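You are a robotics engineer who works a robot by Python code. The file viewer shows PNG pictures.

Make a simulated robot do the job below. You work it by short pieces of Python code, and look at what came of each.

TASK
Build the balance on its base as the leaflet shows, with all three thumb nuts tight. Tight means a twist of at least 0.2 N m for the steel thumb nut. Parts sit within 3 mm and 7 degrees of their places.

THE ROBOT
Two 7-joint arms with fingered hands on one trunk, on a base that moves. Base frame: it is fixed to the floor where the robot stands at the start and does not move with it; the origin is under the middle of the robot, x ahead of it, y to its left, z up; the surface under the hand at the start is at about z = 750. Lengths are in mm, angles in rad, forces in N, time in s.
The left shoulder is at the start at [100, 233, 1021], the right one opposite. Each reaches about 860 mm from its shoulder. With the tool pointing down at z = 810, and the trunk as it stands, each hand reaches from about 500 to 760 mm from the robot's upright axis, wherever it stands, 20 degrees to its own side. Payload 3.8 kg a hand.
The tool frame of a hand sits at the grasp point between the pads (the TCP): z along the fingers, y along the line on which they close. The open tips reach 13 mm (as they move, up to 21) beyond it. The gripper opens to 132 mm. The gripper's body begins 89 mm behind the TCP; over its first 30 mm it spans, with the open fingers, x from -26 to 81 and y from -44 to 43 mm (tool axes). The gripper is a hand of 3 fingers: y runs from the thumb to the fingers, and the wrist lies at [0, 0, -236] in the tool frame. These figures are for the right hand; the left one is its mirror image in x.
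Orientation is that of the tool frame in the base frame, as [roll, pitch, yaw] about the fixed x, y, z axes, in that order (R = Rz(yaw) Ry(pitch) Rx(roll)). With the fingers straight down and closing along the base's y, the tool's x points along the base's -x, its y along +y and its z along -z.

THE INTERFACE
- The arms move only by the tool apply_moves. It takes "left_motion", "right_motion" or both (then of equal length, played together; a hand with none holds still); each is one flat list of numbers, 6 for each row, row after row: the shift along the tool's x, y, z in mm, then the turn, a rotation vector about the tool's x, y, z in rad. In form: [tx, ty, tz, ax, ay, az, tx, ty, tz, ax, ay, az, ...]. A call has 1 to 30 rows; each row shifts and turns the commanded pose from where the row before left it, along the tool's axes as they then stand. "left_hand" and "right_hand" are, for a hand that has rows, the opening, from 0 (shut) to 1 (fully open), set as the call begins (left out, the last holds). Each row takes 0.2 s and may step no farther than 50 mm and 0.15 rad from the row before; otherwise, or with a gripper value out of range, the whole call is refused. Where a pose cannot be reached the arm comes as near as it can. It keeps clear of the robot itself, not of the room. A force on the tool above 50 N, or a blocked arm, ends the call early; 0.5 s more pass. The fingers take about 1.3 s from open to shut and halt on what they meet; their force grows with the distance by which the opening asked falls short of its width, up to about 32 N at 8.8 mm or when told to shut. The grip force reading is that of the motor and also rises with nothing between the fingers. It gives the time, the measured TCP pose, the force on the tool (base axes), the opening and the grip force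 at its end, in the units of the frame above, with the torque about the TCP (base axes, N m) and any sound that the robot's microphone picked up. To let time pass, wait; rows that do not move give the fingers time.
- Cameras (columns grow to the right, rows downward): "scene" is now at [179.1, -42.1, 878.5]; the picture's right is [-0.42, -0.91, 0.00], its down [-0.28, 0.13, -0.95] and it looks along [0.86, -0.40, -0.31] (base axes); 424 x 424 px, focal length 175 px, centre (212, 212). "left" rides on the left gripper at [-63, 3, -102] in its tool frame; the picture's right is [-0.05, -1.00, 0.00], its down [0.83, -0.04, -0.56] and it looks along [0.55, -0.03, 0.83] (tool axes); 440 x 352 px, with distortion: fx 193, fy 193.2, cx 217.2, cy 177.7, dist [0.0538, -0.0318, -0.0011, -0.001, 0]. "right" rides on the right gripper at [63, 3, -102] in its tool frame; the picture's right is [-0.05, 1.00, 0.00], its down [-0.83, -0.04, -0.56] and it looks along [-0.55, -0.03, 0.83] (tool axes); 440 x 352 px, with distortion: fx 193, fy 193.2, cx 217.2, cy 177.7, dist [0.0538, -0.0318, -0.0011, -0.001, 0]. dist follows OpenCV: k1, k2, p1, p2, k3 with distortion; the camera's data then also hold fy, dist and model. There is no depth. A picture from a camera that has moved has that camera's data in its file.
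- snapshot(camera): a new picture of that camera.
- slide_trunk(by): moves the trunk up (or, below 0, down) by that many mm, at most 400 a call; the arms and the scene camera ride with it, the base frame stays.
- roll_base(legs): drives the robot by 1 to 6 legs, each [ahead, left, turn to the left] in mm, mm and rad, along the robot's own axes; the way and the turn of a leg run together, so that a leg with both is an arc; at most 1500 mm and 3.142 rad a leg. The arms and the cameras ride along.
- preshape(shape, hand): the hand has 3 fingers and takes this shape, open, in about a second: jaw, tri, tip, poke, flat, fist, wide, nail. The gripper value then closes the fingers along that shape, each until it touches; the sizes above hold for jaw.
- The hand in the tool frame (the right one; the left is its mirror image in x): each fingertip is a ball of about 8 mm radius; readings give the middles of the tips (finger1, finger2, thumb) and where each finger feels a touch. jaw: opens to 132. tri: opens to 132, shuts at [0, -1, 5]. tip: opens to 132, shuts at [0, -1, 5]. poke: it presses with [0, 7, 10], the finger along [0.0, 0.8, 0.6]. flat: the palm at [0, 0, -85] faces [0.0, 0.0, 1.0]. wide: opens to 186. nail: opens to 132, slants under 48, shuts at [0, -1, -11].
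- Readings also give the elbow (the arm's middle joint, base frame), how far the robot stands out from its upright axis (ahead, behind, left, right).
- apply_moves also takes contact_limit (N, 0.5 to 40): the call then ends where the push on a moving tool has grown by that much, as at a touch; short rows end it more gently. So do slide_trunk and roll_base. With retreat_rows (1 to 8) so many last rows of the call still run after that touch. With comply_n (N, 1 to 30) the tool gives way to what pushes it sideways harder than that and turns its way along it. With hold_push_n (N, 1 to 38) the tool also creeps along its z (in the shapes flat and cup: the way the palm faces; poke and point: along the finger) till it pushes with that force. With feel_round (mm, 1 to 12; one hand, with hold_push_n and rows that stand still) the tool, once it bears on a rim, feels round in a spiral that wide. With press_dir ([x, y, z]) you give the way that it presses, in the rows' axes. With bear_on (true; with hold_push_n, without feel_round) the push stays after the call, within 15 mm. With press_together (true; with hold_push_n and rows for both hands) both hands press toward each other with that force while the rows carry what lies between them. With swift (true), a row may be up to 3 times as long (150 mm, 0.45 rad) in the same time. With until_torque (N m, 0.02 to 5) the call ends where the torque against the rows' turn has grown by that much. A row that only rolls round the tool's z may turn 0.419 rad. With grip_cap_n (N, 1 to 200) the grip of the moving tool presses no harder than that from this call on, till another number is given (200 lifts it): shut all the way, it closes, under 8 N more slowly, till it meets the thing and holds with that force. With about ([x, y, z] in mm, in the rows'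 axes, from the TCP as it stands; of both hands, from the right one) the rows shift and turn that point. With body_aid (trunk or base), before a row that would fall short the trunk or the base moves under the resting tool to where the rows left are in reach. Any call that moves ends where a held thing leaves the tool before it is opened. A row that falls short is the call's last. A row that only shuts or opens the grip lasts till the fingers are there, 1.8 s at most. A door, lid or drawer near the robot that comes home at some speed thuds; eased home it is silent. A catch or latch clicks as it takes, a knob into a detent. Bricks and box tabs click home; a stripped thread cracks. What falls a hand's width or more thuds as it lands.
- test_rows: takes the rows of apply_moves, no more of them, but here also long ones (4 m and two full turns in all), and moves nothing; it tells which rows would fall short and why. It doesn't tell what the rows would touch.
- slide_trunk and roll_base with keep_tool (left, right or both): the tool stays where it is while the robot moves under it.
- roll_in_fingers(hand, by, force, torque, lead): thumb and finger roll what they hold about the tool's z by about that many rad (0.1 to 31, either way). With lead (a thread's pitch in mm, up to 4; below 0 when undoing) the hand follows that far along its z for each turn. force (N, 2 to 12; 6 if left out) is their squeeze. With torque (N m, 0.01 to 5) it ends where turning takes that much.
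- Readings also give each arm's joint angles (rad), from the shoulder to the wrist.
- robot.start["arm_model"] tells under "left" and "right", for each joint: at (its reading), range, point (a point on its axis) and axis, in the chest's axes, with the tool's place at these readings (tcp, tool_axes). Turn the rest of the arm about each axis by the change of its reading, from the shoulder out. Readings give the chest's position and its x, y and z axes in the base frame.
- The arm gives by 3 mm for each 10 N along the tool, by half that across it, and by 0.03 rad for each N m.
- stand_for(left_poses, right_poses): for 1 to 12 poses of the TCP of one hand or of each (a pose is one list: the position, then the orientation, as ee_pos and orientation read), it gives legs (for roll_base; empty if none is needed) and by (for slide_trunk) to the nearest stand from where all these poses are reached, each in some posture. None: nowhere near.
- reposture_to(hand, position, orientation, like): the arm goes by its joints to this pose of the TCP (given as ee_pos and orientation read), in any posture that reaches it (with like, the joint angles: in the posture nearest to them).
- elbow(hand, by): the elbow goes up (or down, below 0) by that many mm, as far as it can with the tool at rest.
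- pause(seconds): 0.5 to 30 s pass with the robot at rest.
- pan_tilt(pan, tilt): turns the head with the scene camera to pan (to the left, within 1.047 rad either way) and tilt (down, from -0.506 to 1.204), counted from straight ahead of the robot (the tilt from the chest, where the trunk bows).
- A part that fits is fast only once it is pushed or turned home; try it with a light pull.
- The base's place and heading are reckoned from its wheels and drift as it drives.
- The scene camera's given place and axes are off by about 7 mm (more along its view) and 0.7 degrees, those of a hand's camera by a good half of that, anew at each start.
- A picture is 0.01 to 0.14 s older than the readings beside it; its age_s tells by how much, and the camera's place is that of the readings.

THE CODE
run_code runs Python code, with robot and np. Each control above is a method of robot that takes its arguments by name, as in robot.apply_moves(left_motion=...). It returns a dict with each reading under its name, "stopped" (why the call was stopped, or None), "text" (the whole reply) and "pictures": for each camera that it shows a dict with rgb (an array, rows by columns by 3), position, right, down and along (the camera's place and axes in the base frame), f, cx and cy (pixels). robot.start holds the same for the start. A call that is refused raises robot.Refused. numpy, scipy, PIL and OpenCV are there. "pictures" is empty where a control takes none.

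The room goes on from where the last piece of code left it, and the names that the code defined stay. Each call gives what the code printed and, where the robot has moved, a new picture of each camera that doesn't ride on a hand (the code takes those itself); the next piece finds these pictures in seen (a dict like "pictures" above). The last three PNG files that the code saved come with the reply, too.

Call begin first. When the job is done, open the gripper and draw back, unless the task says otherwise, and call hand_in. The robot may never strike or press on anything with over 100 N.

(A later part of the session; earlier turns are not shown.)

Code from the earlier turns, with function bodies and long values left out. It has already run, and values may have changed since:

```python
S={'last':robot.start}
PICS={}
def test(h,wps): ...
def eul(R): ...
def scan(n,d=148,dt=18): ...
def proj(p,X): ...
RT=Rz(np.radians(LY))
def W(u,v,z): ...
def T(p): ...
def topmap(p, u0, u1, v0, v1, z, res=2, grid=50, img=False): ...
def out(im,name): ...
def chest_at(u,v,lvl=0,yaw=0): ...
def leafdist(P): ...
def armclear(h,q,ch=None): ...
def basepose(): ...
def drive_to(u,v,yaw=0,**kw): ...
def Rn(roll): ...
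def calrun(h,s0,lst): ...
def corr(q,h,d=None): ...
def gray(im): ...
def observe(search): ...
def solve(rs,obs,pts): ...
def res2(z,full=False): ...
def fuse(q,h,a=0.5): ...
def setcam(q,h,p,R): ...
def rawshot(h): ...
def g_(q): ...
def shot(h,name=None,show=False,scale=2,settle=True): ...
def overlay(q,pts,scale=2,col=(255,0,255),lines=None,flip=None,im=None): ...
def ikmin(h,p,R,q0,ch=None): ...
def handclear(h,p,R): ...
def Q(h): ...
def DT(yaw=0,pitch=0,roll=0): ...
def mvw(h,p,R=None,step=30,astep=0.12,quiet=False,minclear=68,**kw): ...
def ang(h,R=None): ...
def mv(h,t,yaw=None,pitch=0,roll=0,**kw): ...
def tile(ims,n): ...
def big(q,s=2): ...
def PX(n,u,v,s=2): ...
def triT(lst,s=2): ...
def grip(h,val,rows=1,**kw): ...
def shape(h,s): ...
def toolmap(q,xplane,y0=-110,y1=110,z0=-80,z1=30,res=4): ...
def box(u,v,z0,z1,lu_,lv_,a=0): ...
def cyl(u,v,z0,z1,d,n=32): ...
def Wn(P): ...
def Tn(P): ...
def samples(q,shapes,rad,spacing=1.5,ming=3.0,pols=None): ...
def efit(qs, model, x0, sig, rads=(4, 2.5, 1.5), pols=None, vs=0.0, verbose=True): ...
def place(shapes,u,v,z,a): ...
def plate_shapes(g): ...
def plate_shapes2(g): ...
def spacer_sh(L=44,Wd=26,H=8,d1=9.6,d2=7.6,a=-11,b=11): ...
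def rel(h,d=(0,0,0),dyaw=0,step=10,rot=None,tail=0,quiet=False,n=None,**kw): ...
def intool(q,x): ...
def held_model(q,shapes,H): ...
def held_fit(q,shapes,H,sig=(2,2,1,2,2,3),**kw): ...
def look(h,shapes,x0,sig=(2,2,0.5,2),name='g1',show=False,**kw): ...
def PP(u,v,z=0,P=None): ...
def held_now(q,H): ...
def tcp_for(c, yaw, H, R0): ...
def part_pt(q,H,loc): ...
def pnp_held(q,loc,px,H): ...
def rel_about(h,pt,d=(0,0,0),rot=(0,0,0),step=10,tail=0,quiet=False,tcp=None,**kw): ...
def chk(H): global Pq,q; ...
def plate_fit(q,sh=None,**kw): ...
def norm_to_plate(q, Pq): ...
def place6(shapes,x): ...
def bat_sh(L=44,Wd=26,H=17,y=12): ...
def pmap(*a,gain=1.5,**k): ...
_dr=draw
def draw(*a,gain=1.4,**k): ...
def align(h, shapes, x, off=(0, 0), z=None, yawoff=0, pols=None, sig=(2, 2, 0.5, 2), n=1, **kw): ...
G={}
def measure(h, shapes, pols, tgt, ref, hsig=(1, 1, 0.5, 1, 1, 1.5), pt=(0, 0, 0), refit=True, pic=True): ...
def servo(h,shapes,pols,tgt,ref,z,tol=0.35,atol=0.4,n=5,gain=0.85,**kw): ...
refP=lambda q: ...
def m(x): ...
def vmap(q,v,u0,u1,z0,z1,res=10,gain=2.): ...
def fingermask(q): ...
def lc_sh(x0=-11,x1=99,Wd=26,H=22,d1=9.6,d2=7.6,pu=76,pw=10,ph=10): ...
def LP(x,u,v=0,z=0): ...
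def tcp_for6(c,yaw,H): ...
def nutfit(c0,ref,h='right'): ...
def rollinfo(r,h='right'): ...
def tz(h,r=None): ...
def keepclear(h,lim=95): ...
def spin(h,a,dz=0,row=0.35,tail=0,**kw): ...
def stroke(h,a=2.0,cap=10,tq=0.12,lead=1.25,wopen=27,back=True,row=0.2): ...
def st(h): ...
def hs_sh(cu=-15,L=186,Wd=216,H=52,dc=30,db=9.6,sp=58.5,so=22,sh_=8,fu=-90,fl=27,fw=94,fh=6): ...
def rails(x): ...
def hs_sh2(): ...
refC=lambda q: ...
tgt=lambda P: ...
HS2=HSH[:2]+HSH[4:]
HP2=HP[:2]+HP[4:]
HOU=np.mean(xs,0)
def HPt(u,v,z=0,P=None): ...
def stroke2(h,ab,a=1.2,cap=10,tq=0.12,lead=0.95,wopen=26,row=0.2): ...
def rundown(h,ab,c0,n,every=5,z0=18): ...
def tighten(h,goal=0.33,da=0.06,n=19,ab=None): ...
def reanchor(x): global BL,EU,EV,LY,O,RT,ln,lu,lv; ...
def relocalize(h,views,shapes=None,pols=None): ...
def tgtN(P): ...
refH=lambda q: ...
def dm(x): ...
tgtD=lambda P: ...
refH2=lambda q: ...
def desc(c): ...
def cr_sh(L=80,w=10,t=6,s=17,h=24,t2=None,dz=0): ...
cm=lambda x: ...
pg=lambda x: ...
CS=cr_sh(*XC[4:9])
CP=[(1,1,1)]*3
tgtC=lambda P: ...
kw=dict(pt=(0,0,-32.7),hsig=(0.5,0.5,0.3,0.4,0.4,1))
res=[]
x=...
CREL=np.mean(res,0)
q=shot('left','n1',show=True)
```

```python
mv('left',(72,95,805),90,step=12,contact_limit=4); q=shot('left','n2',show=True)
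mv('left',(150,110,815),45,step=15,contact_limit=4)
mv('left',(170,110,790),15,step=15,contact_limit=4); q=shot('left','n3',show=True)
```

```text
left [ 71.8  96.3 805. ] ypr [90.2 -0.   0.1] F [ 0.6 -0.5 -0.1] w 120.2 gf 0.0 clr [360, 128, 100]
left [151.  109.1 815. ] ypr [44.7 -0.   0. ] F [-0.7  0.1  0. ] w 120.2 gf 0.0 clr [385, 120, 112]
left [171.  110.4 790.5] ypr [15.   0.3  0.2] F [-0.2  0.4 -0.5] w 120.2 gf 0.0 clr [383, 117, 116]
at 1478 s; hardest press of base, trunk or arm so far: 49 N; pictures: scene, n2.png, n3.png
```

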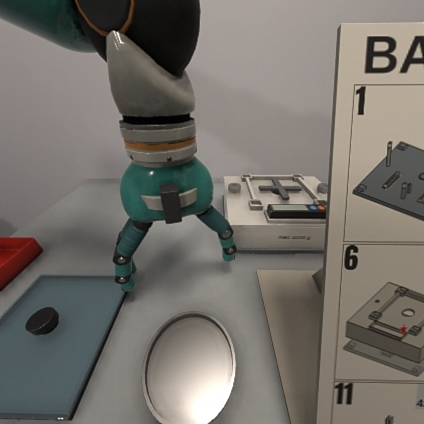

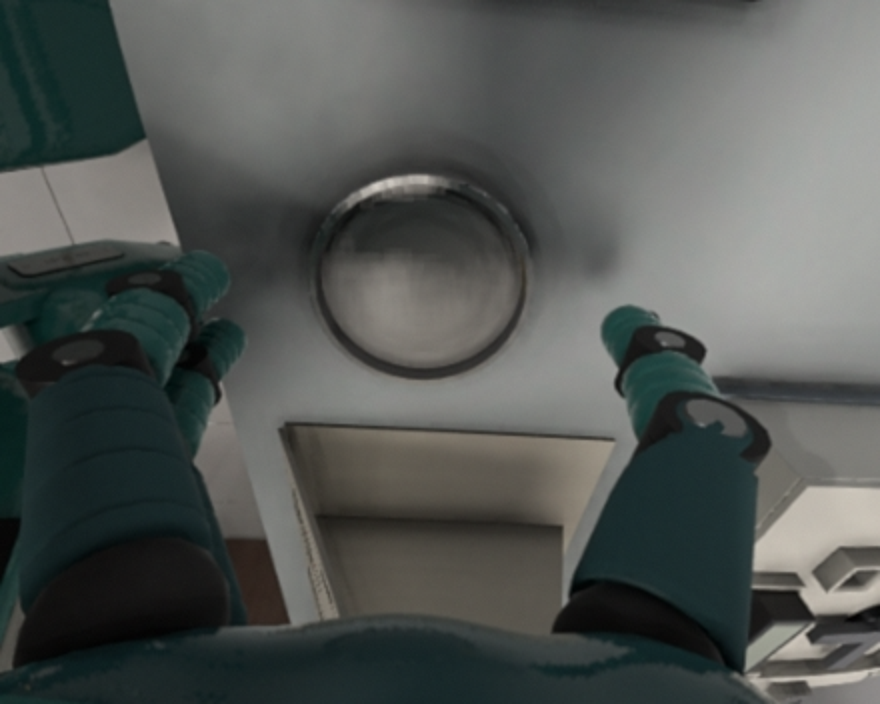

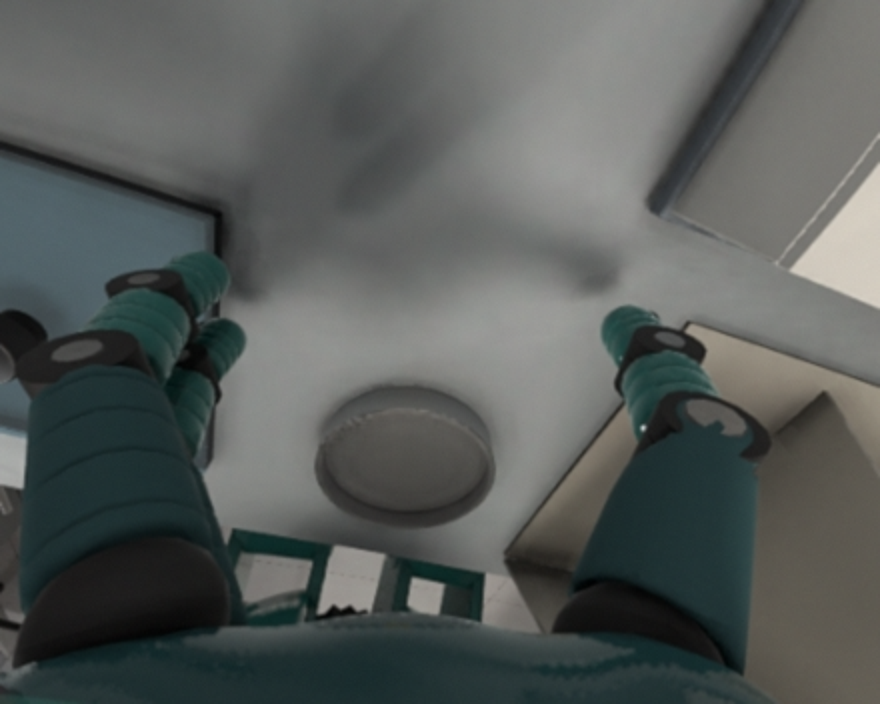

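```python
mv('left',(150,110,830),45,step=15,quiet=True); mv('left',(72,95,820),90,step=15)
qs=[PICS[n] for n in ('n1','n2','n3')]
pm=lambda x:[cyl(x[0],x[1],x[2],x[2]+x[4],x[3],48)]
x=efit(qs,pm,[70,92,750.5,92,16],[4,4,0.7,4,4],rads=(6,4,2.5,1.5),vs=0.7)
out(tile([draw(q,pm(x)+[cyl(x[0],x[1],x[2]+x[4],x[2]+x[4],x[3],48)],6,10,gain=1.7) for q in qs],2),'a')
def raw(q,roi,scale=6,margin=10,gain=1.5): return _dr(q,[roi[:3]*1e-3+roi[0]*0.999+np.array([[0,0,0],[0.01,0,0],[0,0.01,0]])],scale,margin,gain=float(gain),roi=roi)
out(tile([raw(q,pm(x)[0],6,10,gain=1.7) for q in qs],2),'b')
```

```text
left [ 75.4  93.7 820.7] ypr [90.   0.2 -0.2] F [-0.6  0.6 -1.1] w 120.2 gf 0.0 clr [362, 131, 99]
fit [ 71.1   88.79 749.7   86.59  18.22] sd [0.39 0.41 0.49 0.4  0.55] n [104, 147, 106] rms 0.27 [-0.4  0.8 -1.3 -0.4  0.4 -0.2  0.9 -1.3  0.8]
at 1482 s; hardest press of base, trunk or arm so far: 49 N; pictures: scene, a.png, b.png
```

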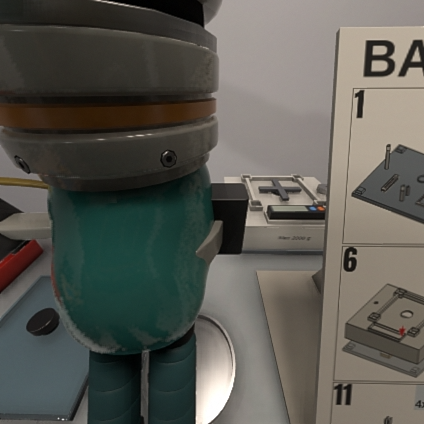

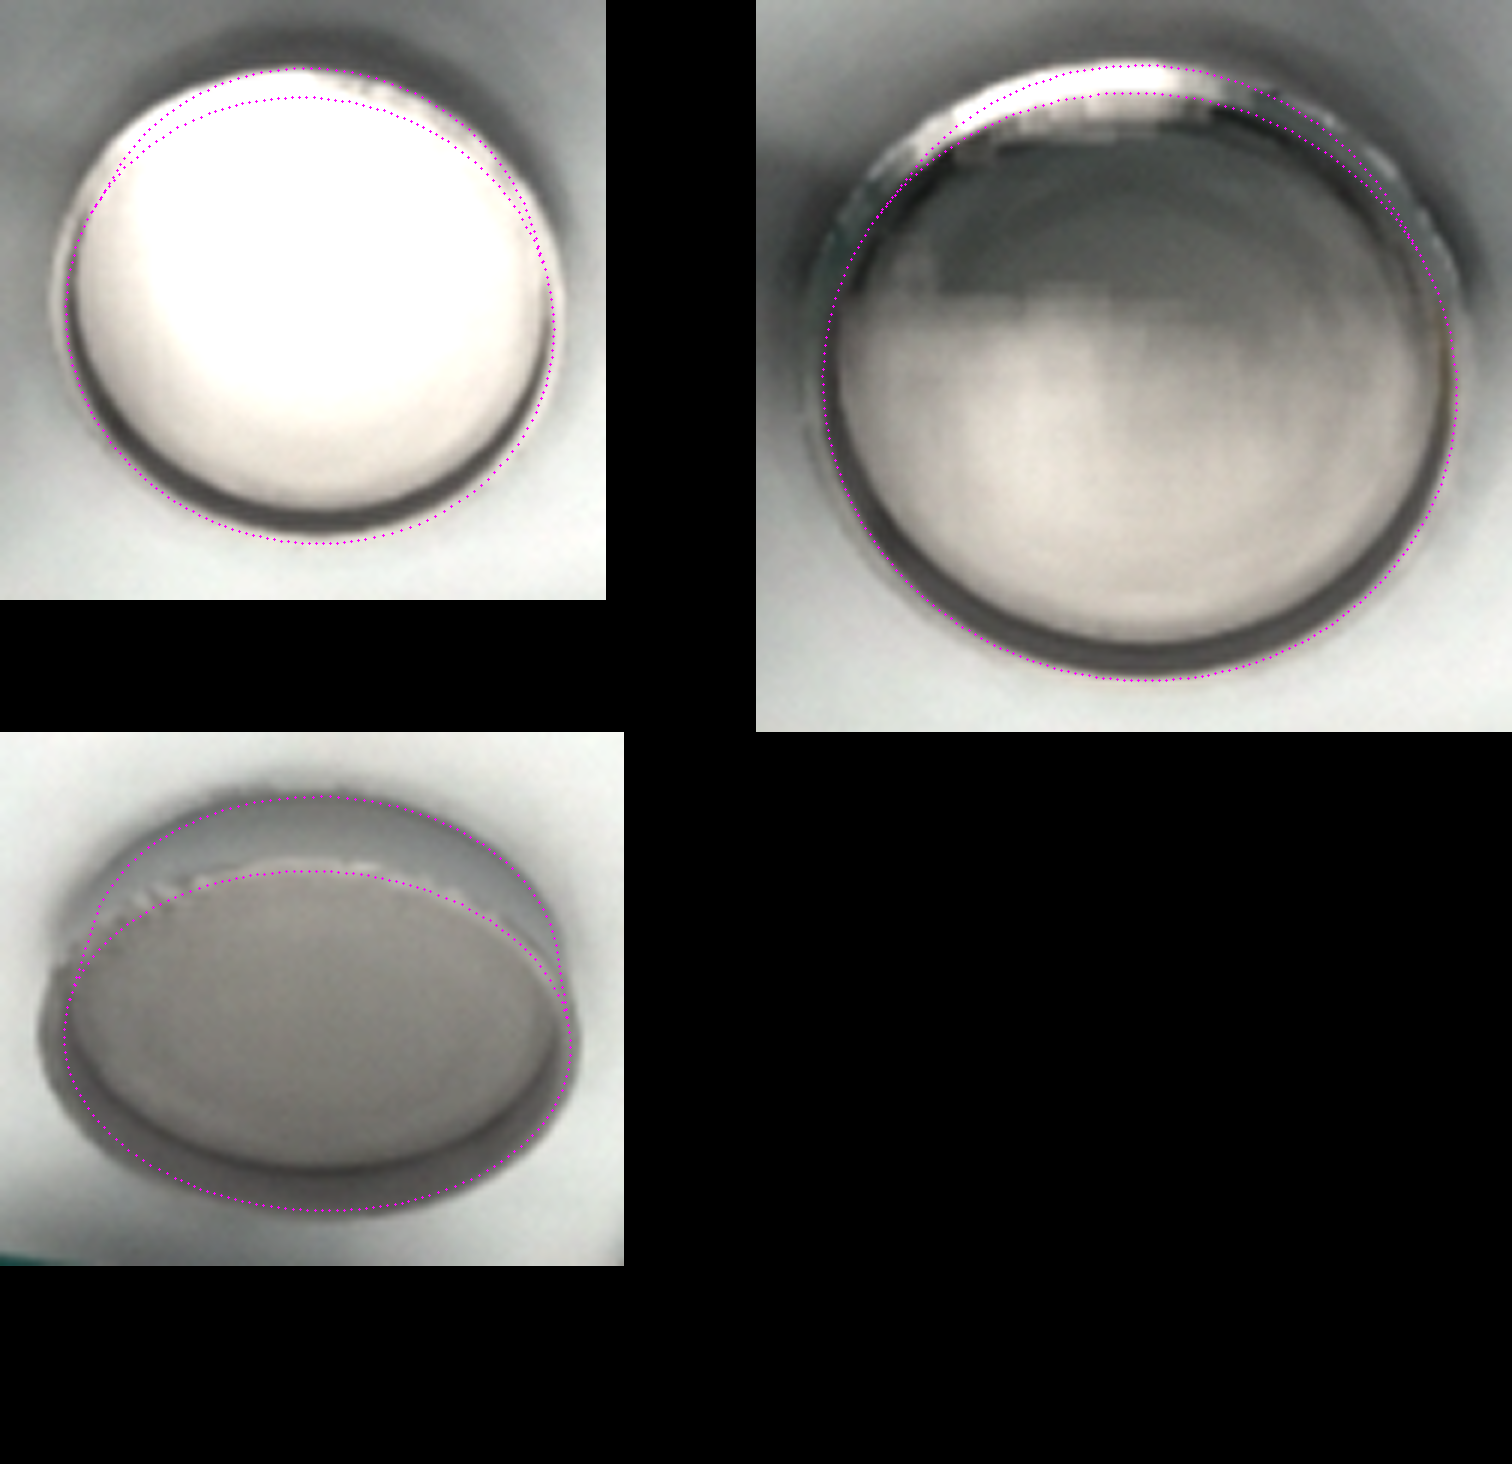

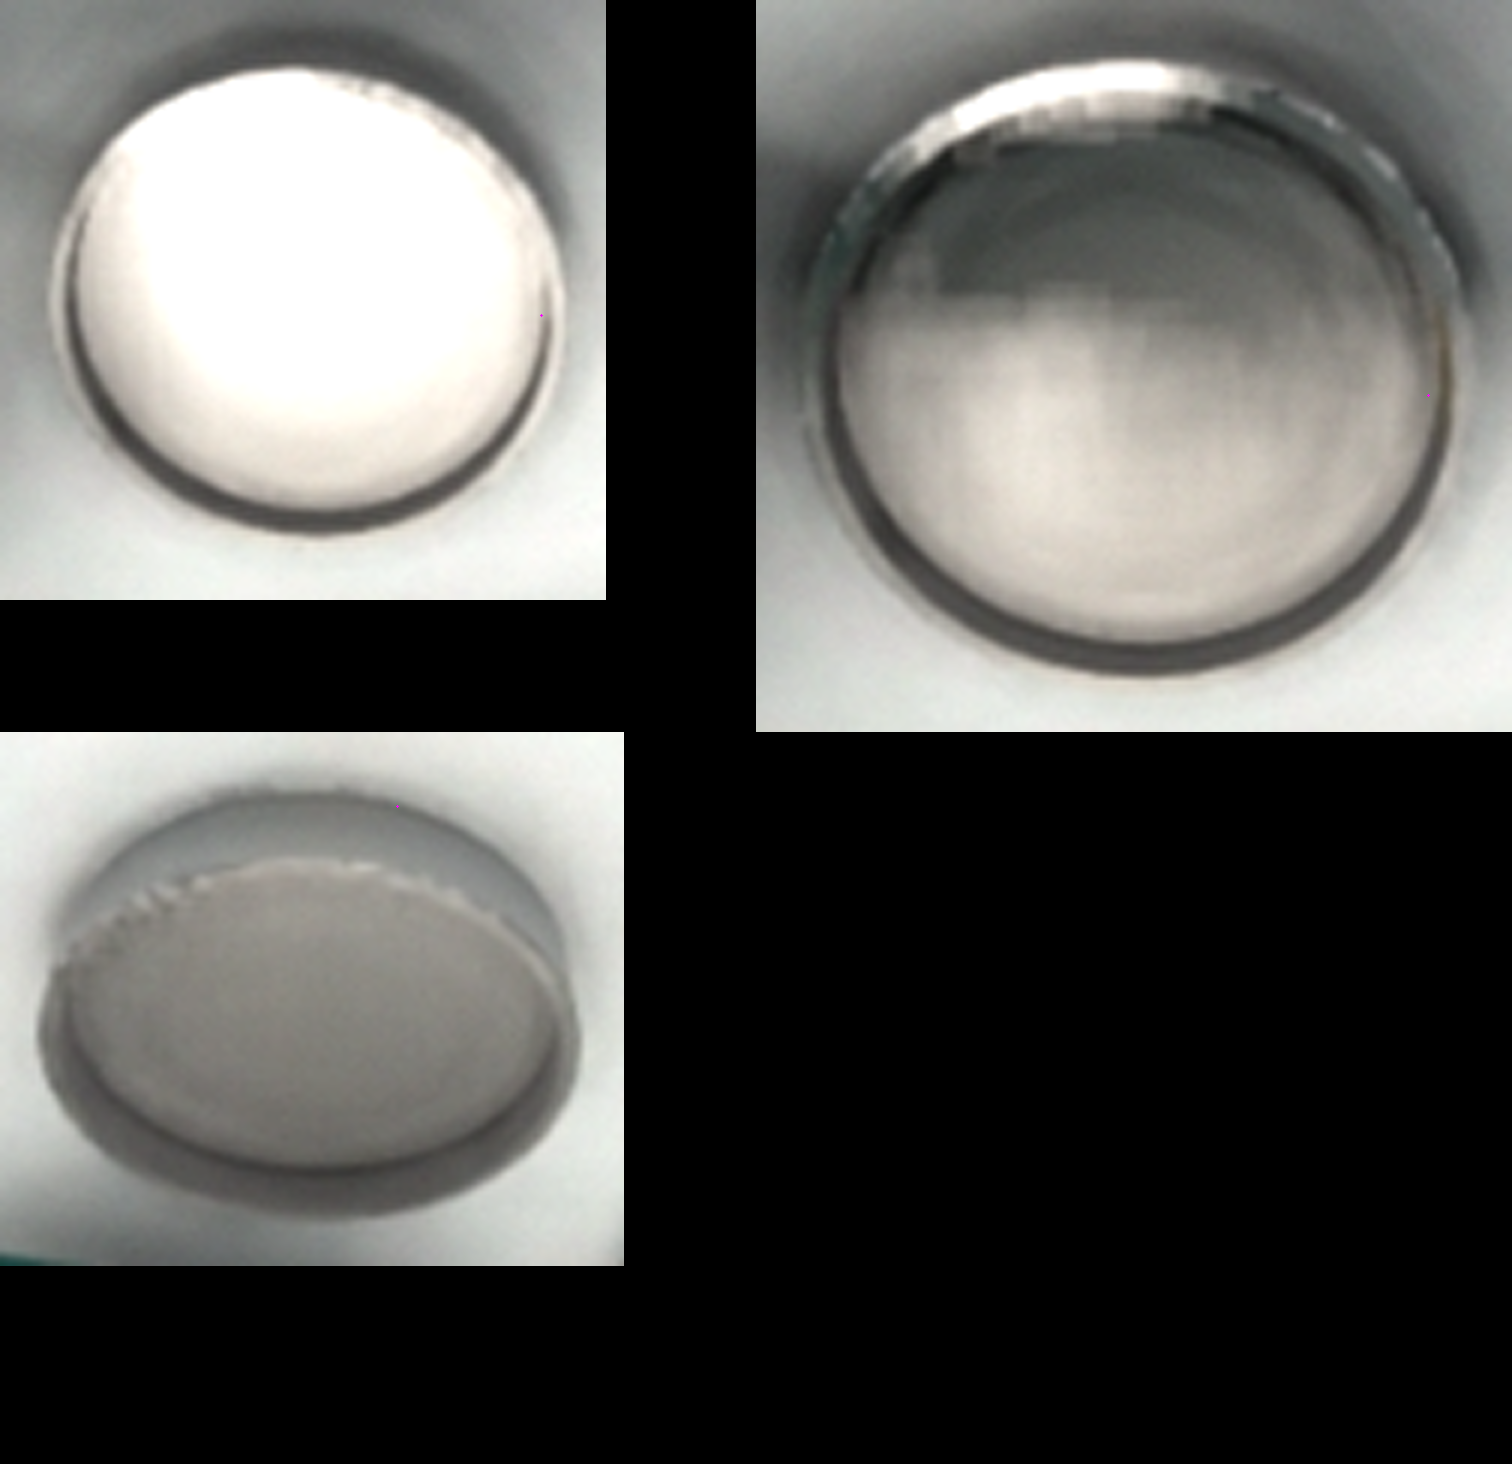

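```python
_samples=samples
FILT=[None]
def samples(q,shapes,rad,**kw):
    s=_samples(q,shapes,rad,**kw)
    return s if FILT[0] is None else s[FILT[0](q,s)]
def pan_sh(do=92.5,di=86.5,h=18,fl=8): return [cyl(0,0,h,h,di,48),cyl(0,0,fl,fl,di,48),cyl(0,0,h,h,do,48),cyl(0,0,0,0,do,48)]
PP_=[(1,1,1),(-1,-1,-1),None,None]
def pf(q,s):
    k=s[:,8]; ny=s[:,6]
    m=((k<=1)&(ny>0.0))
    if q is PICS['n3']: m=((k==1)&(ny>0.3))|((k==2)&(ny>-0.1))|((k==3)&(ny<-0.4))
    else: m|=(k==2)&(ny<-0.1)
    return m
FILT[0]=pf
pm=lambda x:place(pan_sh(*x[3:7]),*x[:3],0)
x=efit(qs,pm,[70.5,88.8,750.7,92.5,86.5,18,9],[2,2,0.3,2,2,2,3],rads=(2.5,2,1.5),vs=1.0,pols=PP_)
FILT[0]=None
out(tile([draw(q,[P+o for P in pm(x)],6,10,gain=1.5) for q,o in zip(qs,efit.off)],2),'a'); XP=x
```

```text
fit [ 70.6   89.53 750.72  92.45  86.41  16.7    7.02] sd [0.49 0.51 0.24 0.38 0.38 0.44 0.46] n [164, 240, 145] rms 0.15 [ 0.1  0.1 -0.7  0.  -0.4  0.3 -0.1  0.5  0.6]
at 1482 s; hardest press of base, trunk or arm so far: 49 N; pictures: a.png
```

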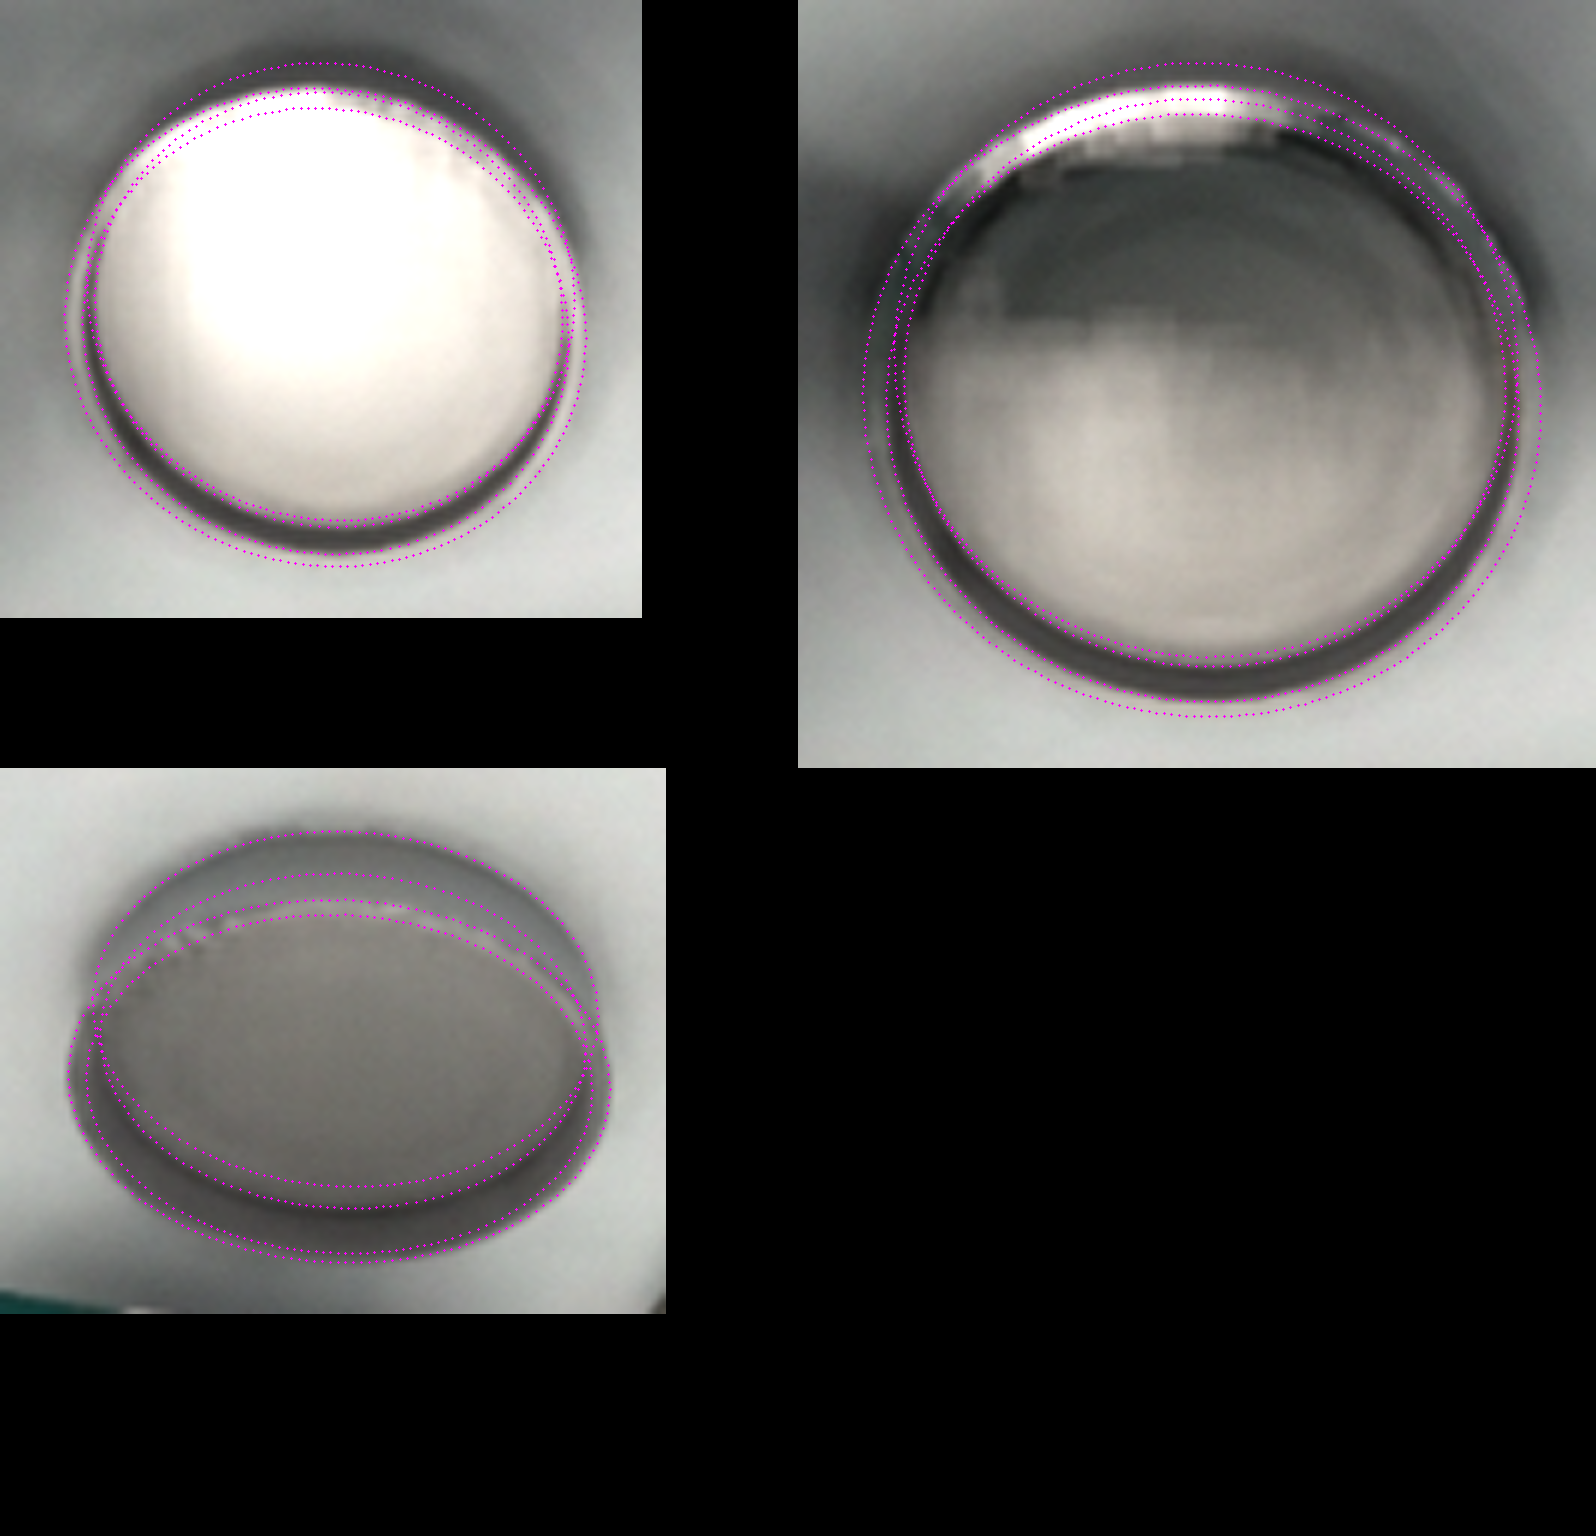

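```python
PS=pan_sh(*XP[3:7])[:3]; PPo=PP_[:3]
def samples(q,shapes,rad,**kw):
    s=_samples(q,shapes,rad,**kw)
    if len(shapes)==3 and len(shapes[0])==48 and len(s):
        k=s[:,8]; ny=s[:,6]; s=s[((k==0)&(ny>-0.3))|((k==1)&(ny>0))|((k==2)&(ny<0.2))]
    return s if FILT[0] is None else s[FILT[0](q,s)]
grip('left',112/132,rows=3)
x=np.r_[XP[:3],0]
mv('left',(x[0],x[1],795),75,step=10,contact_limit=4)
for z in (780,769):
    q,x,t=look('left',PS,x,sig=(2,2,0.5,0.01),pols=PPo,rads=(3,2,1.5))
    rel('left',(x[0]-t[0],x[1]-t[1],z-t[2]),step=4,contact_limit=3)
q,x,t=look('left',PS,x,sig=(2,2,0.5,0.01),pols=PPo,rads=(3,2,1.5),show=True); print(q['tips'])
out(draw(q,place(PS,*x),4,14,gain=1.5),'a')
```

```text
left [ 69.1  88.1 793.7] ypr [74.6  0.2  0.3] F [0.3 0.4 0.5] w 110.1 gf 0.1 clr [352, 120, 92]
fit [ 70.94  89.02 750.04   0.  ] sd [0.05 0.06 0.1  0.01] n [274] rms 0.19 
  tcp [ 68.9  89.2 794.8] part-tcp [  2.04  -0.22 -44.78] yaw [74.72  0.15  0.36]
left [ 71.8  90.3 781.2] ypr [74.6  0.2  0.3] F [0.2 0.1 0.1] w 110.1 gf 0.0 clr [350, 115, 93]
fit [ 71.21  89.35 751.03   0.  ] sd [0.05 0.05 0.09 0.01] n [295] rms 0.21 
  tcp [ 70.8  90.8 781. ] part-tcp [  0.37  -1.41 -30.01] yaw [74.67  0.22  0.37]
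left [ 71.5  88.1 768.3] ypr [74.6  0.2  0.3] F [-1.   0.4  0.1] w 110.1 gf 0.0 clr [347, 109, 91]
fit [ 70.65  88.48 751.08   0.  ] sd [0.05 0.04 0.08 0.01] n [324] rms 0.20 
  tcp [ 71.3  87.8 768.8] part-tcp [ -0.69   0.67 -17.68] yaw [74.7   0.16  0.35]
[[-12.   64.1   5. ]
 [ 12.   64.2   5.2]
 [  0.  -65.3   3.9]]
at 1489 s; hardest press of base, trunk or arm so far: 49 N; pictures: scene, g1.png, a.png
```

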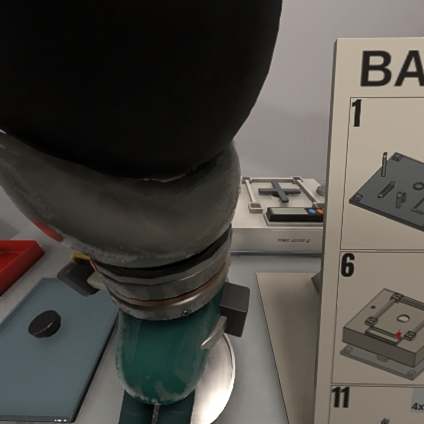

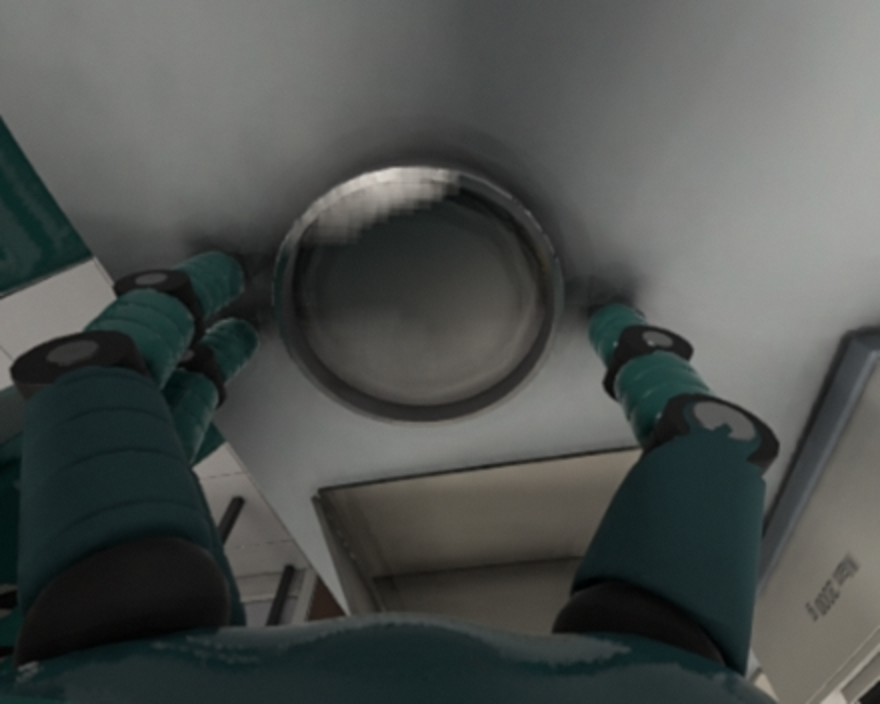

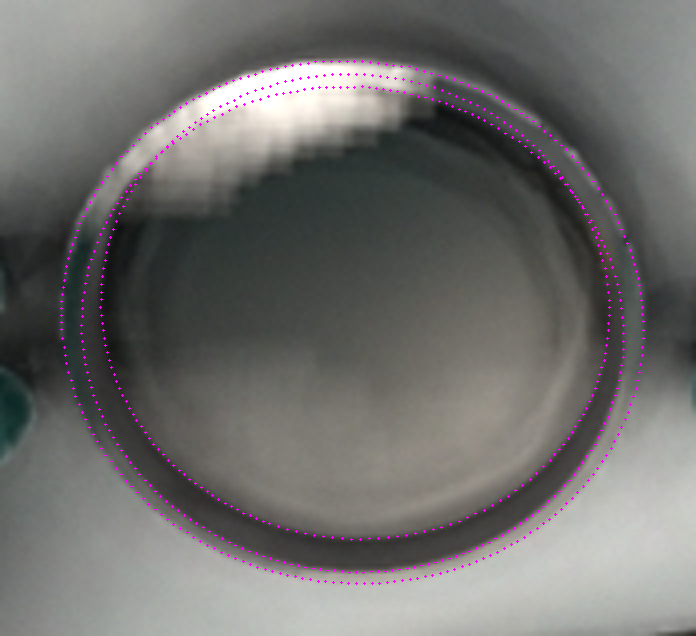

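```python
rel('left',(-0.5,0.5,-1),contact_limit=3)
grip('left',0.5,rows=6,grip_cap_n=6); st('left')
grip('left',0.5,rows=3,grip_cap_n=15); st('left')
q,x,t=look('left',PS,x,sig=(2,2,0.5,0.01),pols=PPo,rads=(3,2,1.5)); print(q['tips']); G['H']=intool(q,x)
rel('left',(0,0,6),step=2,tail=2)
q=shot('left','g1',show=True); H,sh=held_fit(q,PS,G['H'],pols=PPo,sig=(1,1,1,1.5,1.5,0.01),rads=(3,2,1.5)); print(held_now(q,H),q['tips'])
out(draw(q,sh,4,14,gain=1.5),'a')
```

```text
left [ 69.1  89.5 765.9] ypr [74.6  0.2  0.3] F [0.7 0.2 0.1] w 110.1 gf 0.1 clr [347, 110, 92]
left [ 69.3  89.3 765.8] ypr [74.7  0.1  0.3] F [0.  0.1 0.1] w 80.7 gf 6.2 clr [347, 110, 92]
   | left_touch: [[-10.3, 41.4, 5.3], [11.5, 41.2, 4.6], [0.7, -48.5, 2.2]]
left [ 69.2  89.3 765.7] ypr [74.8  0.2  0.4] F [-0.1  0.1  0.1] w 79.8 gf 14.7 clr [347, 110, 92]
   | left_touch: [[-9.8, 40.9, 4.4], [11.2, 41.4, 4.6], [0.8, -49.1, 1.5]]
fit [ 72.21  87.88 750.64  -0.  ] sd [0.06 0.05 0.08 0.01] n [297] rms 0.21 
  tcp [ 69.6  89.4 766.5] part-tcp [  2.59  -1.5  -15.86] yaw [74.81  0.2   0.38]
[[-11.7  46.1   5. ]
 [ 12.6  46.8   5.2]
 [  0.  -54.    4.3]]
left [ 71.4  89.1 771.8] ypr [74.8  0.2  0.4] F [ 0.1 -0.  -0.9] w 79.1 gf 15.4 clr [348, 112, 92]
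   | left_touch: [[-9.8, 40.6, 5.2], [11.6, 41.0, 4.6], [0.9, -48.0, 1.6]]
fit [ 0.01  0.26 -0.17  0.71 -0.5  -0.  ] sd [0.1  0.05 0.18 0.16 0.2  0.01] n [296] rms 0.15 
(array([ 73.526,  87.66 , 757.218]), array([ 0.332, -0.841, -0.084])) [[-11.7  46.1   5. ]
 [ 12.6  46.8   5.2]
 [  0.  -54.    4.3]]
at 1495 s; hardest press of base, trunk or arm so far: 49 N; pictures: scene, g1.png, a.png
```

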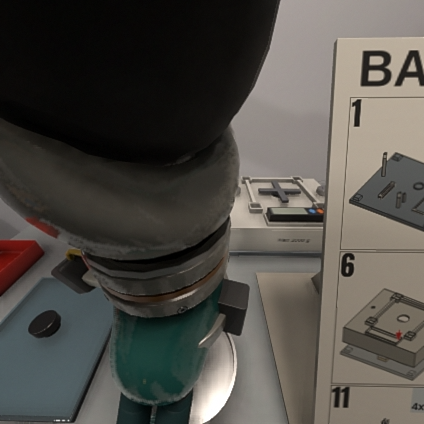

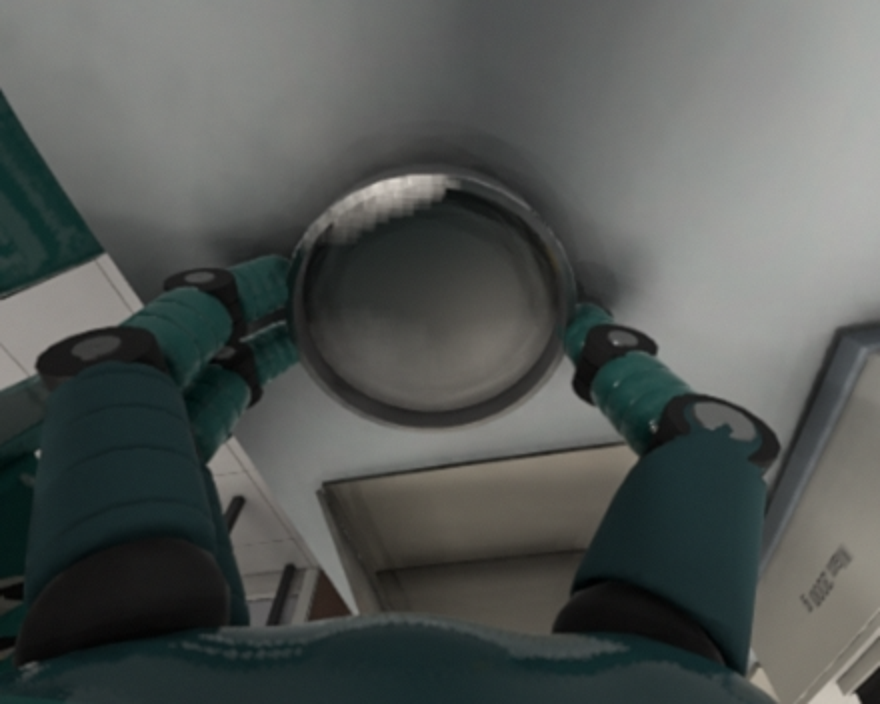

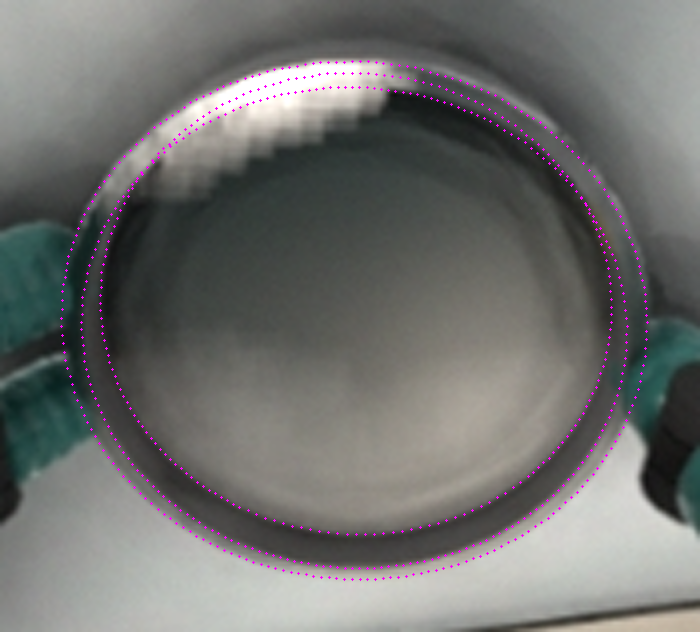

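```python
G['H']=H
mv('left',(100,105,830),75,step=12,contact_limit=6)
mv('left',(270,100,890),45,step=20)
q=shot('left','g1'); H,sh=held_fit(q,PS,G['H'],pols=PPo,sig=(1,1,1,1.5,1.5,0.01),rads=(3,2,1.5)); print(held_now(q,H),H[0]); G['H']=H
tgtP=lambda P:(HPt(-1.2,-0.5,8,P),held_now(G['q'],G['Hn'])[1][2])
c=HPt(-1.2,-0.5,8+35); R=DT(44.2); p=W(*c)-R@H[0]
mvw('left',p+[0,0,15],R,step=20); mvw('left',p,R,step=8,contact_limit=4)
idx3=[0,2,3,4,5,7]
refH3=lambda q:efit([q],lambda x:place([HS2[i] for i in idx3],*x),HOU-[0,0,0.3,0],[1,1,1,0.3],rads=(2.5,1.5,1.2),pols=[HP2[i] for i in idx3],verbose=False)
kw=dict(hsig=(0.7,0.7,0.5,0.7,0.7,0.01))
e,ea=measure('left',PS,PPo,tgtP,refH3,**kw); print(G['Pq'])
q=G['q']; out(draw(q,G['sh']+place([HS2[i] for i in idx3],*G['Pq']),3,10,gain=1.1),'a')
```

```text
left [ 98.3 103.7 829.4] ypr [75.1 -0.3  0.2] F [-0.3  0.3 -1.7] w 79.1 gf 15.0 clr [379, 133, 109]
   | left_touch: [[-9.6, 40.8, 6.0], [11.1, 40.6, 4.9], [1.7, -47.6, 2.1]]
left [271.6  99.8 891.9] ypr [45.1 -0.  -0.5] F [ 0.1  0.1 -0.7] w 79.1 gf 15.1 clr [393, 201, 161]
   | left_touch: [[-9.9, 41.1, 5.3], [11.7, 41.0, 4.6], [1.3, -49.2, 2.3]]
fit [ 0.03 -0.22 -0.05 -0.33 -0.26  0.  ] sd [0.06 0.03 0.1  0.13 0.13 0.01] n [337] rms 0.14 
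(array([272.148,  96.882, 876.664]), array([  0.273,  -1.324, -29.613])) [ 0.866 -2.964 15.626]
left [324.6 -63.  893.3] ypr [44.3  0.2  0.3] F [ 0.3  0.5 -1.3] w 79.0 gf 14.8 clr [263, 190, 178]
   | left_touch: [[-9.8, 41.8, 5.5], [11.5, 40.9, 5.2], [1.2, -48.6, 2.7]]
left [327.4 -65.6 874.8] ypr [44.1  0.1 -0.1] F [-0.7  0.1 -0.6] w 79.0 gf 15.6 clr [255, 182, 181]
   | left_touch: [[-10.3, 41.2, 5.2], [11.9, 41.4, 5.0], [0.6, -47.9, 2.3]]
  err [ 0.65 -0.76 34.54] yaw 0.00 tilt [ 0.2 -1.2] held [ 1.  -3.  15.9] F [-0.   0.  -1.4]
[328.555 -67.521 816.392  -0.849]
at 1505 s; hardest press of base, trunk or arm so far: 49 N; pictures: scene, a.png
```

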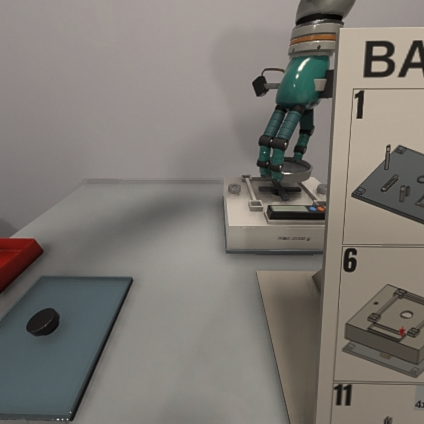

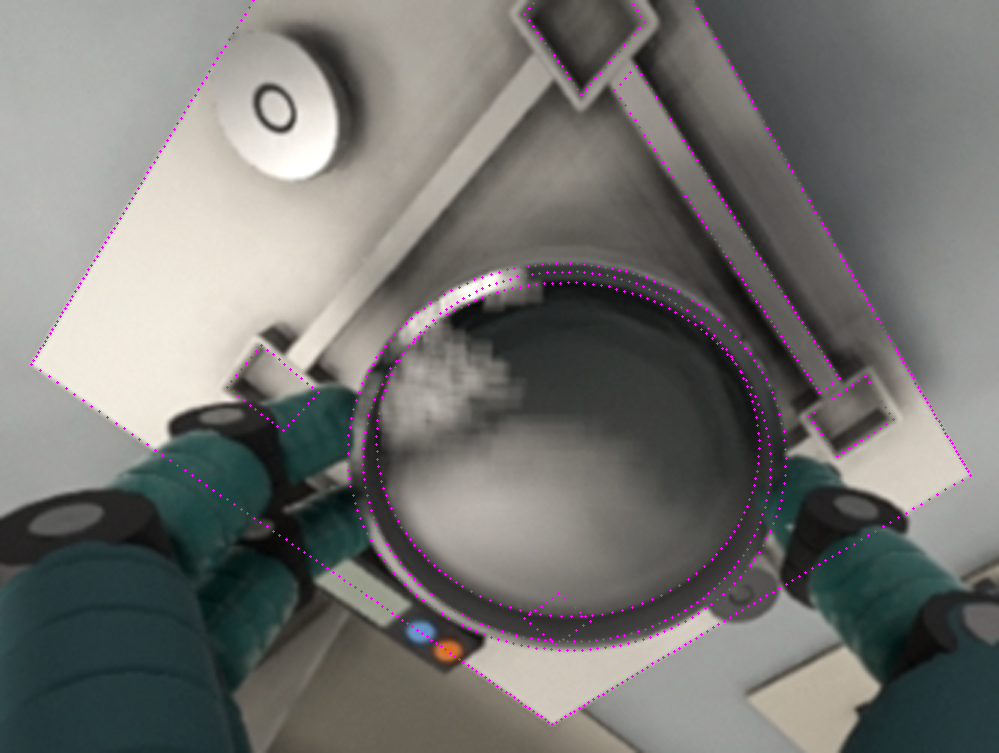

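```python
c,a=held_now(G['q'],G['Hn']); nz=RT.T@G['q']['tcp'][1]@G['Hn'][1][:,2]; rv=np.degrees(np.cross(nz,[0,0,1])); print(rv)
rel_about('left',c,(0,0,0),rv*0.8,quiet=True)
servo('left',PS,PPo,tgtP,refH3,8,tol=0.4,n=5,**kw)
r=rel('left',(0,0,-11),step=1,contact_limit=2.5)
e,ea=measure('left',PS,PPo,tgtP,refH3,**kw); print(G['Pq'])
q=G['q']; out(draw(q,G['sh']+place([HS2[i] for i in idx3],*G['Pq']),3,10,gain=1.1),'a')
```

```text
[ 0.45   1.074 -0.   ]
  err [ 0.25 -0.52 34.67] yaw 0.00 tilt [0.1 0. ] held [ 1.  -3.  15.9] F [-0.4 -0.2 -1.1]
  err [-0.44 -0.57  7.77] yaw 0.00 tilt [ 0.  -0.1] held [ 1.  -3.  15.8] F [-0.   0.1 -1.2]
  err [-0.29 -0.76  7.88] yaw 0.00 tilt [-0.4  0.2] held [ 1.1 -3.2 15.8] F [ 0.4 -0.  -0.9]
  err [0.68 0.42 7.68] yaw 0.00 tilt [-0.3  0.3] held [ 1.1 -3.2 15.8] F [ 0.  0. -1.]
  err [-1.32  0.09  8.2 ] yaw 0.00 tilt [-0.5  0.2] held [ 1.2 -3.2 15.9] F [-0.2 -0.2 -0.9]
STOPPED stopped in row 11 (left hand): the force on the tool changed by as much as was asked; the commanded pose now lies on the row's line, as far along as the tool got
left [325.8 -66.1 838.3] ypr [44.2 -0.4  0.9] F [0.2 0.5 0.8] w 78.6 gf 15.3 clr [238, 163, 182]
   | left_touch: [[-10.5, 40.7, 5.2], [11.1, 40.4, 5.2], [0.5, -48.9, 1.5]]
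  err [-0.62  0.08 -2.4 ] yaw 0.00 tilt [-0.1 -0. ] held [ 1.1 -3.2 15.8] F [-0.1 -0.2 -0.3]
[328.842 -68.038 817.695  -0.802]
at 1515 s; hardest press of base, trunk or arm so far: 49 N; pictures: scene, a.png
```

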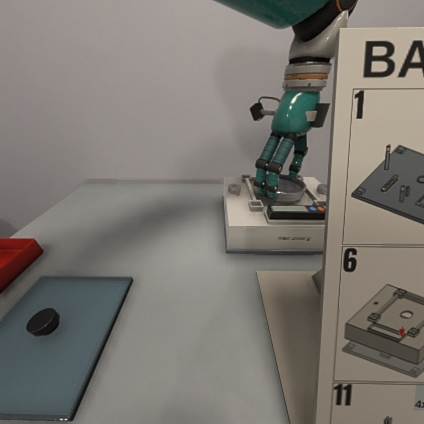

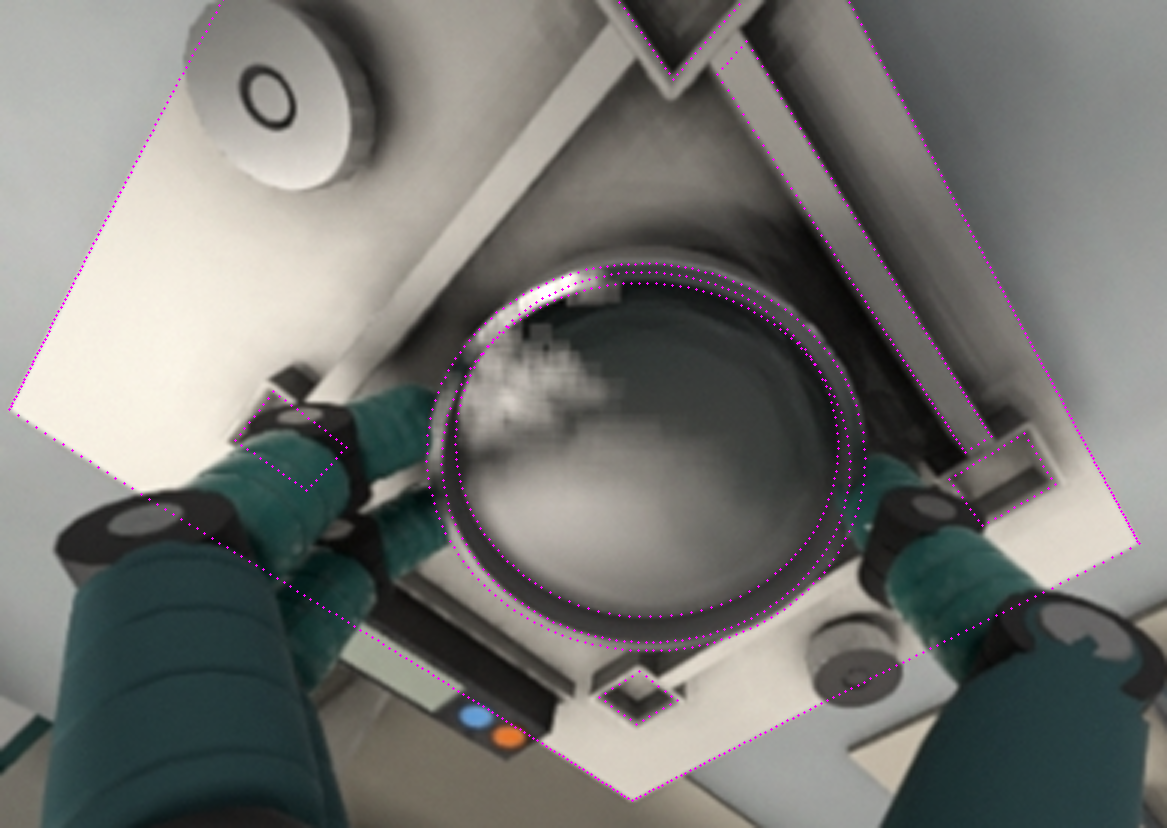

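```python
grip('left',100/132,rows=4); st('left')
rel('left',(0,0,35),step=6,contact_limit=4)
grip('left',125/132,rows=3)
for t,yaw in [((327,-66,875),44),((327,-66,880),90),((327,-66,880),0)]:
    mv('left',t,yaw,quiet=True); q=shot('left','g1'); P=refH3(q)
    x=efit([q],lambda x:place6(PS,x),[*HPt(-1,-0.5,6.5,P),0,0,0],[1,1,1.5,0.01,1,1],rads=(3,2,1.5),pols=PPo,verbose=False); print((x[:3]-P[:3]).round(2),x[4:].round(1))
out(draw(q,place6(PS,x),4,40,gain=1.1),'a')
mv('left',(300,150,960),60)
```

```text
left [327.2 -66.2 838.7] ypr [44.2 -0.5  0.9] F [ 0.5 -1.6  0.3] w 98.4 gf 0.1 clr [236, 162, 182]
   | left_touch: [[-16.2, 59.4, 14.1], -, -]
left [326.1 -64.7 873. ] ypr [44.2 -0.4  0.9] F [-0.8  0.4 -0.5] w 100.4 gf 0.0 clr [251, 180, 182]
[-1.78 -0.35  5.23] [0.3 0.8]
[-1.59 -0.44  5.54] [0.8 0.5]
[-1.97 -0.33  5.06] [-0.1  0.8]
left [301.5 150.9 959.3] ypr [60.  -0.3 -0.1] F [-0.1  0.2 -0.1] w 122.6 gf 0.1 clr [410, 286, 220]
at 1530 s; hardest press of base, trunk or arm so far: 49 N; pictures: scene, a.png
```

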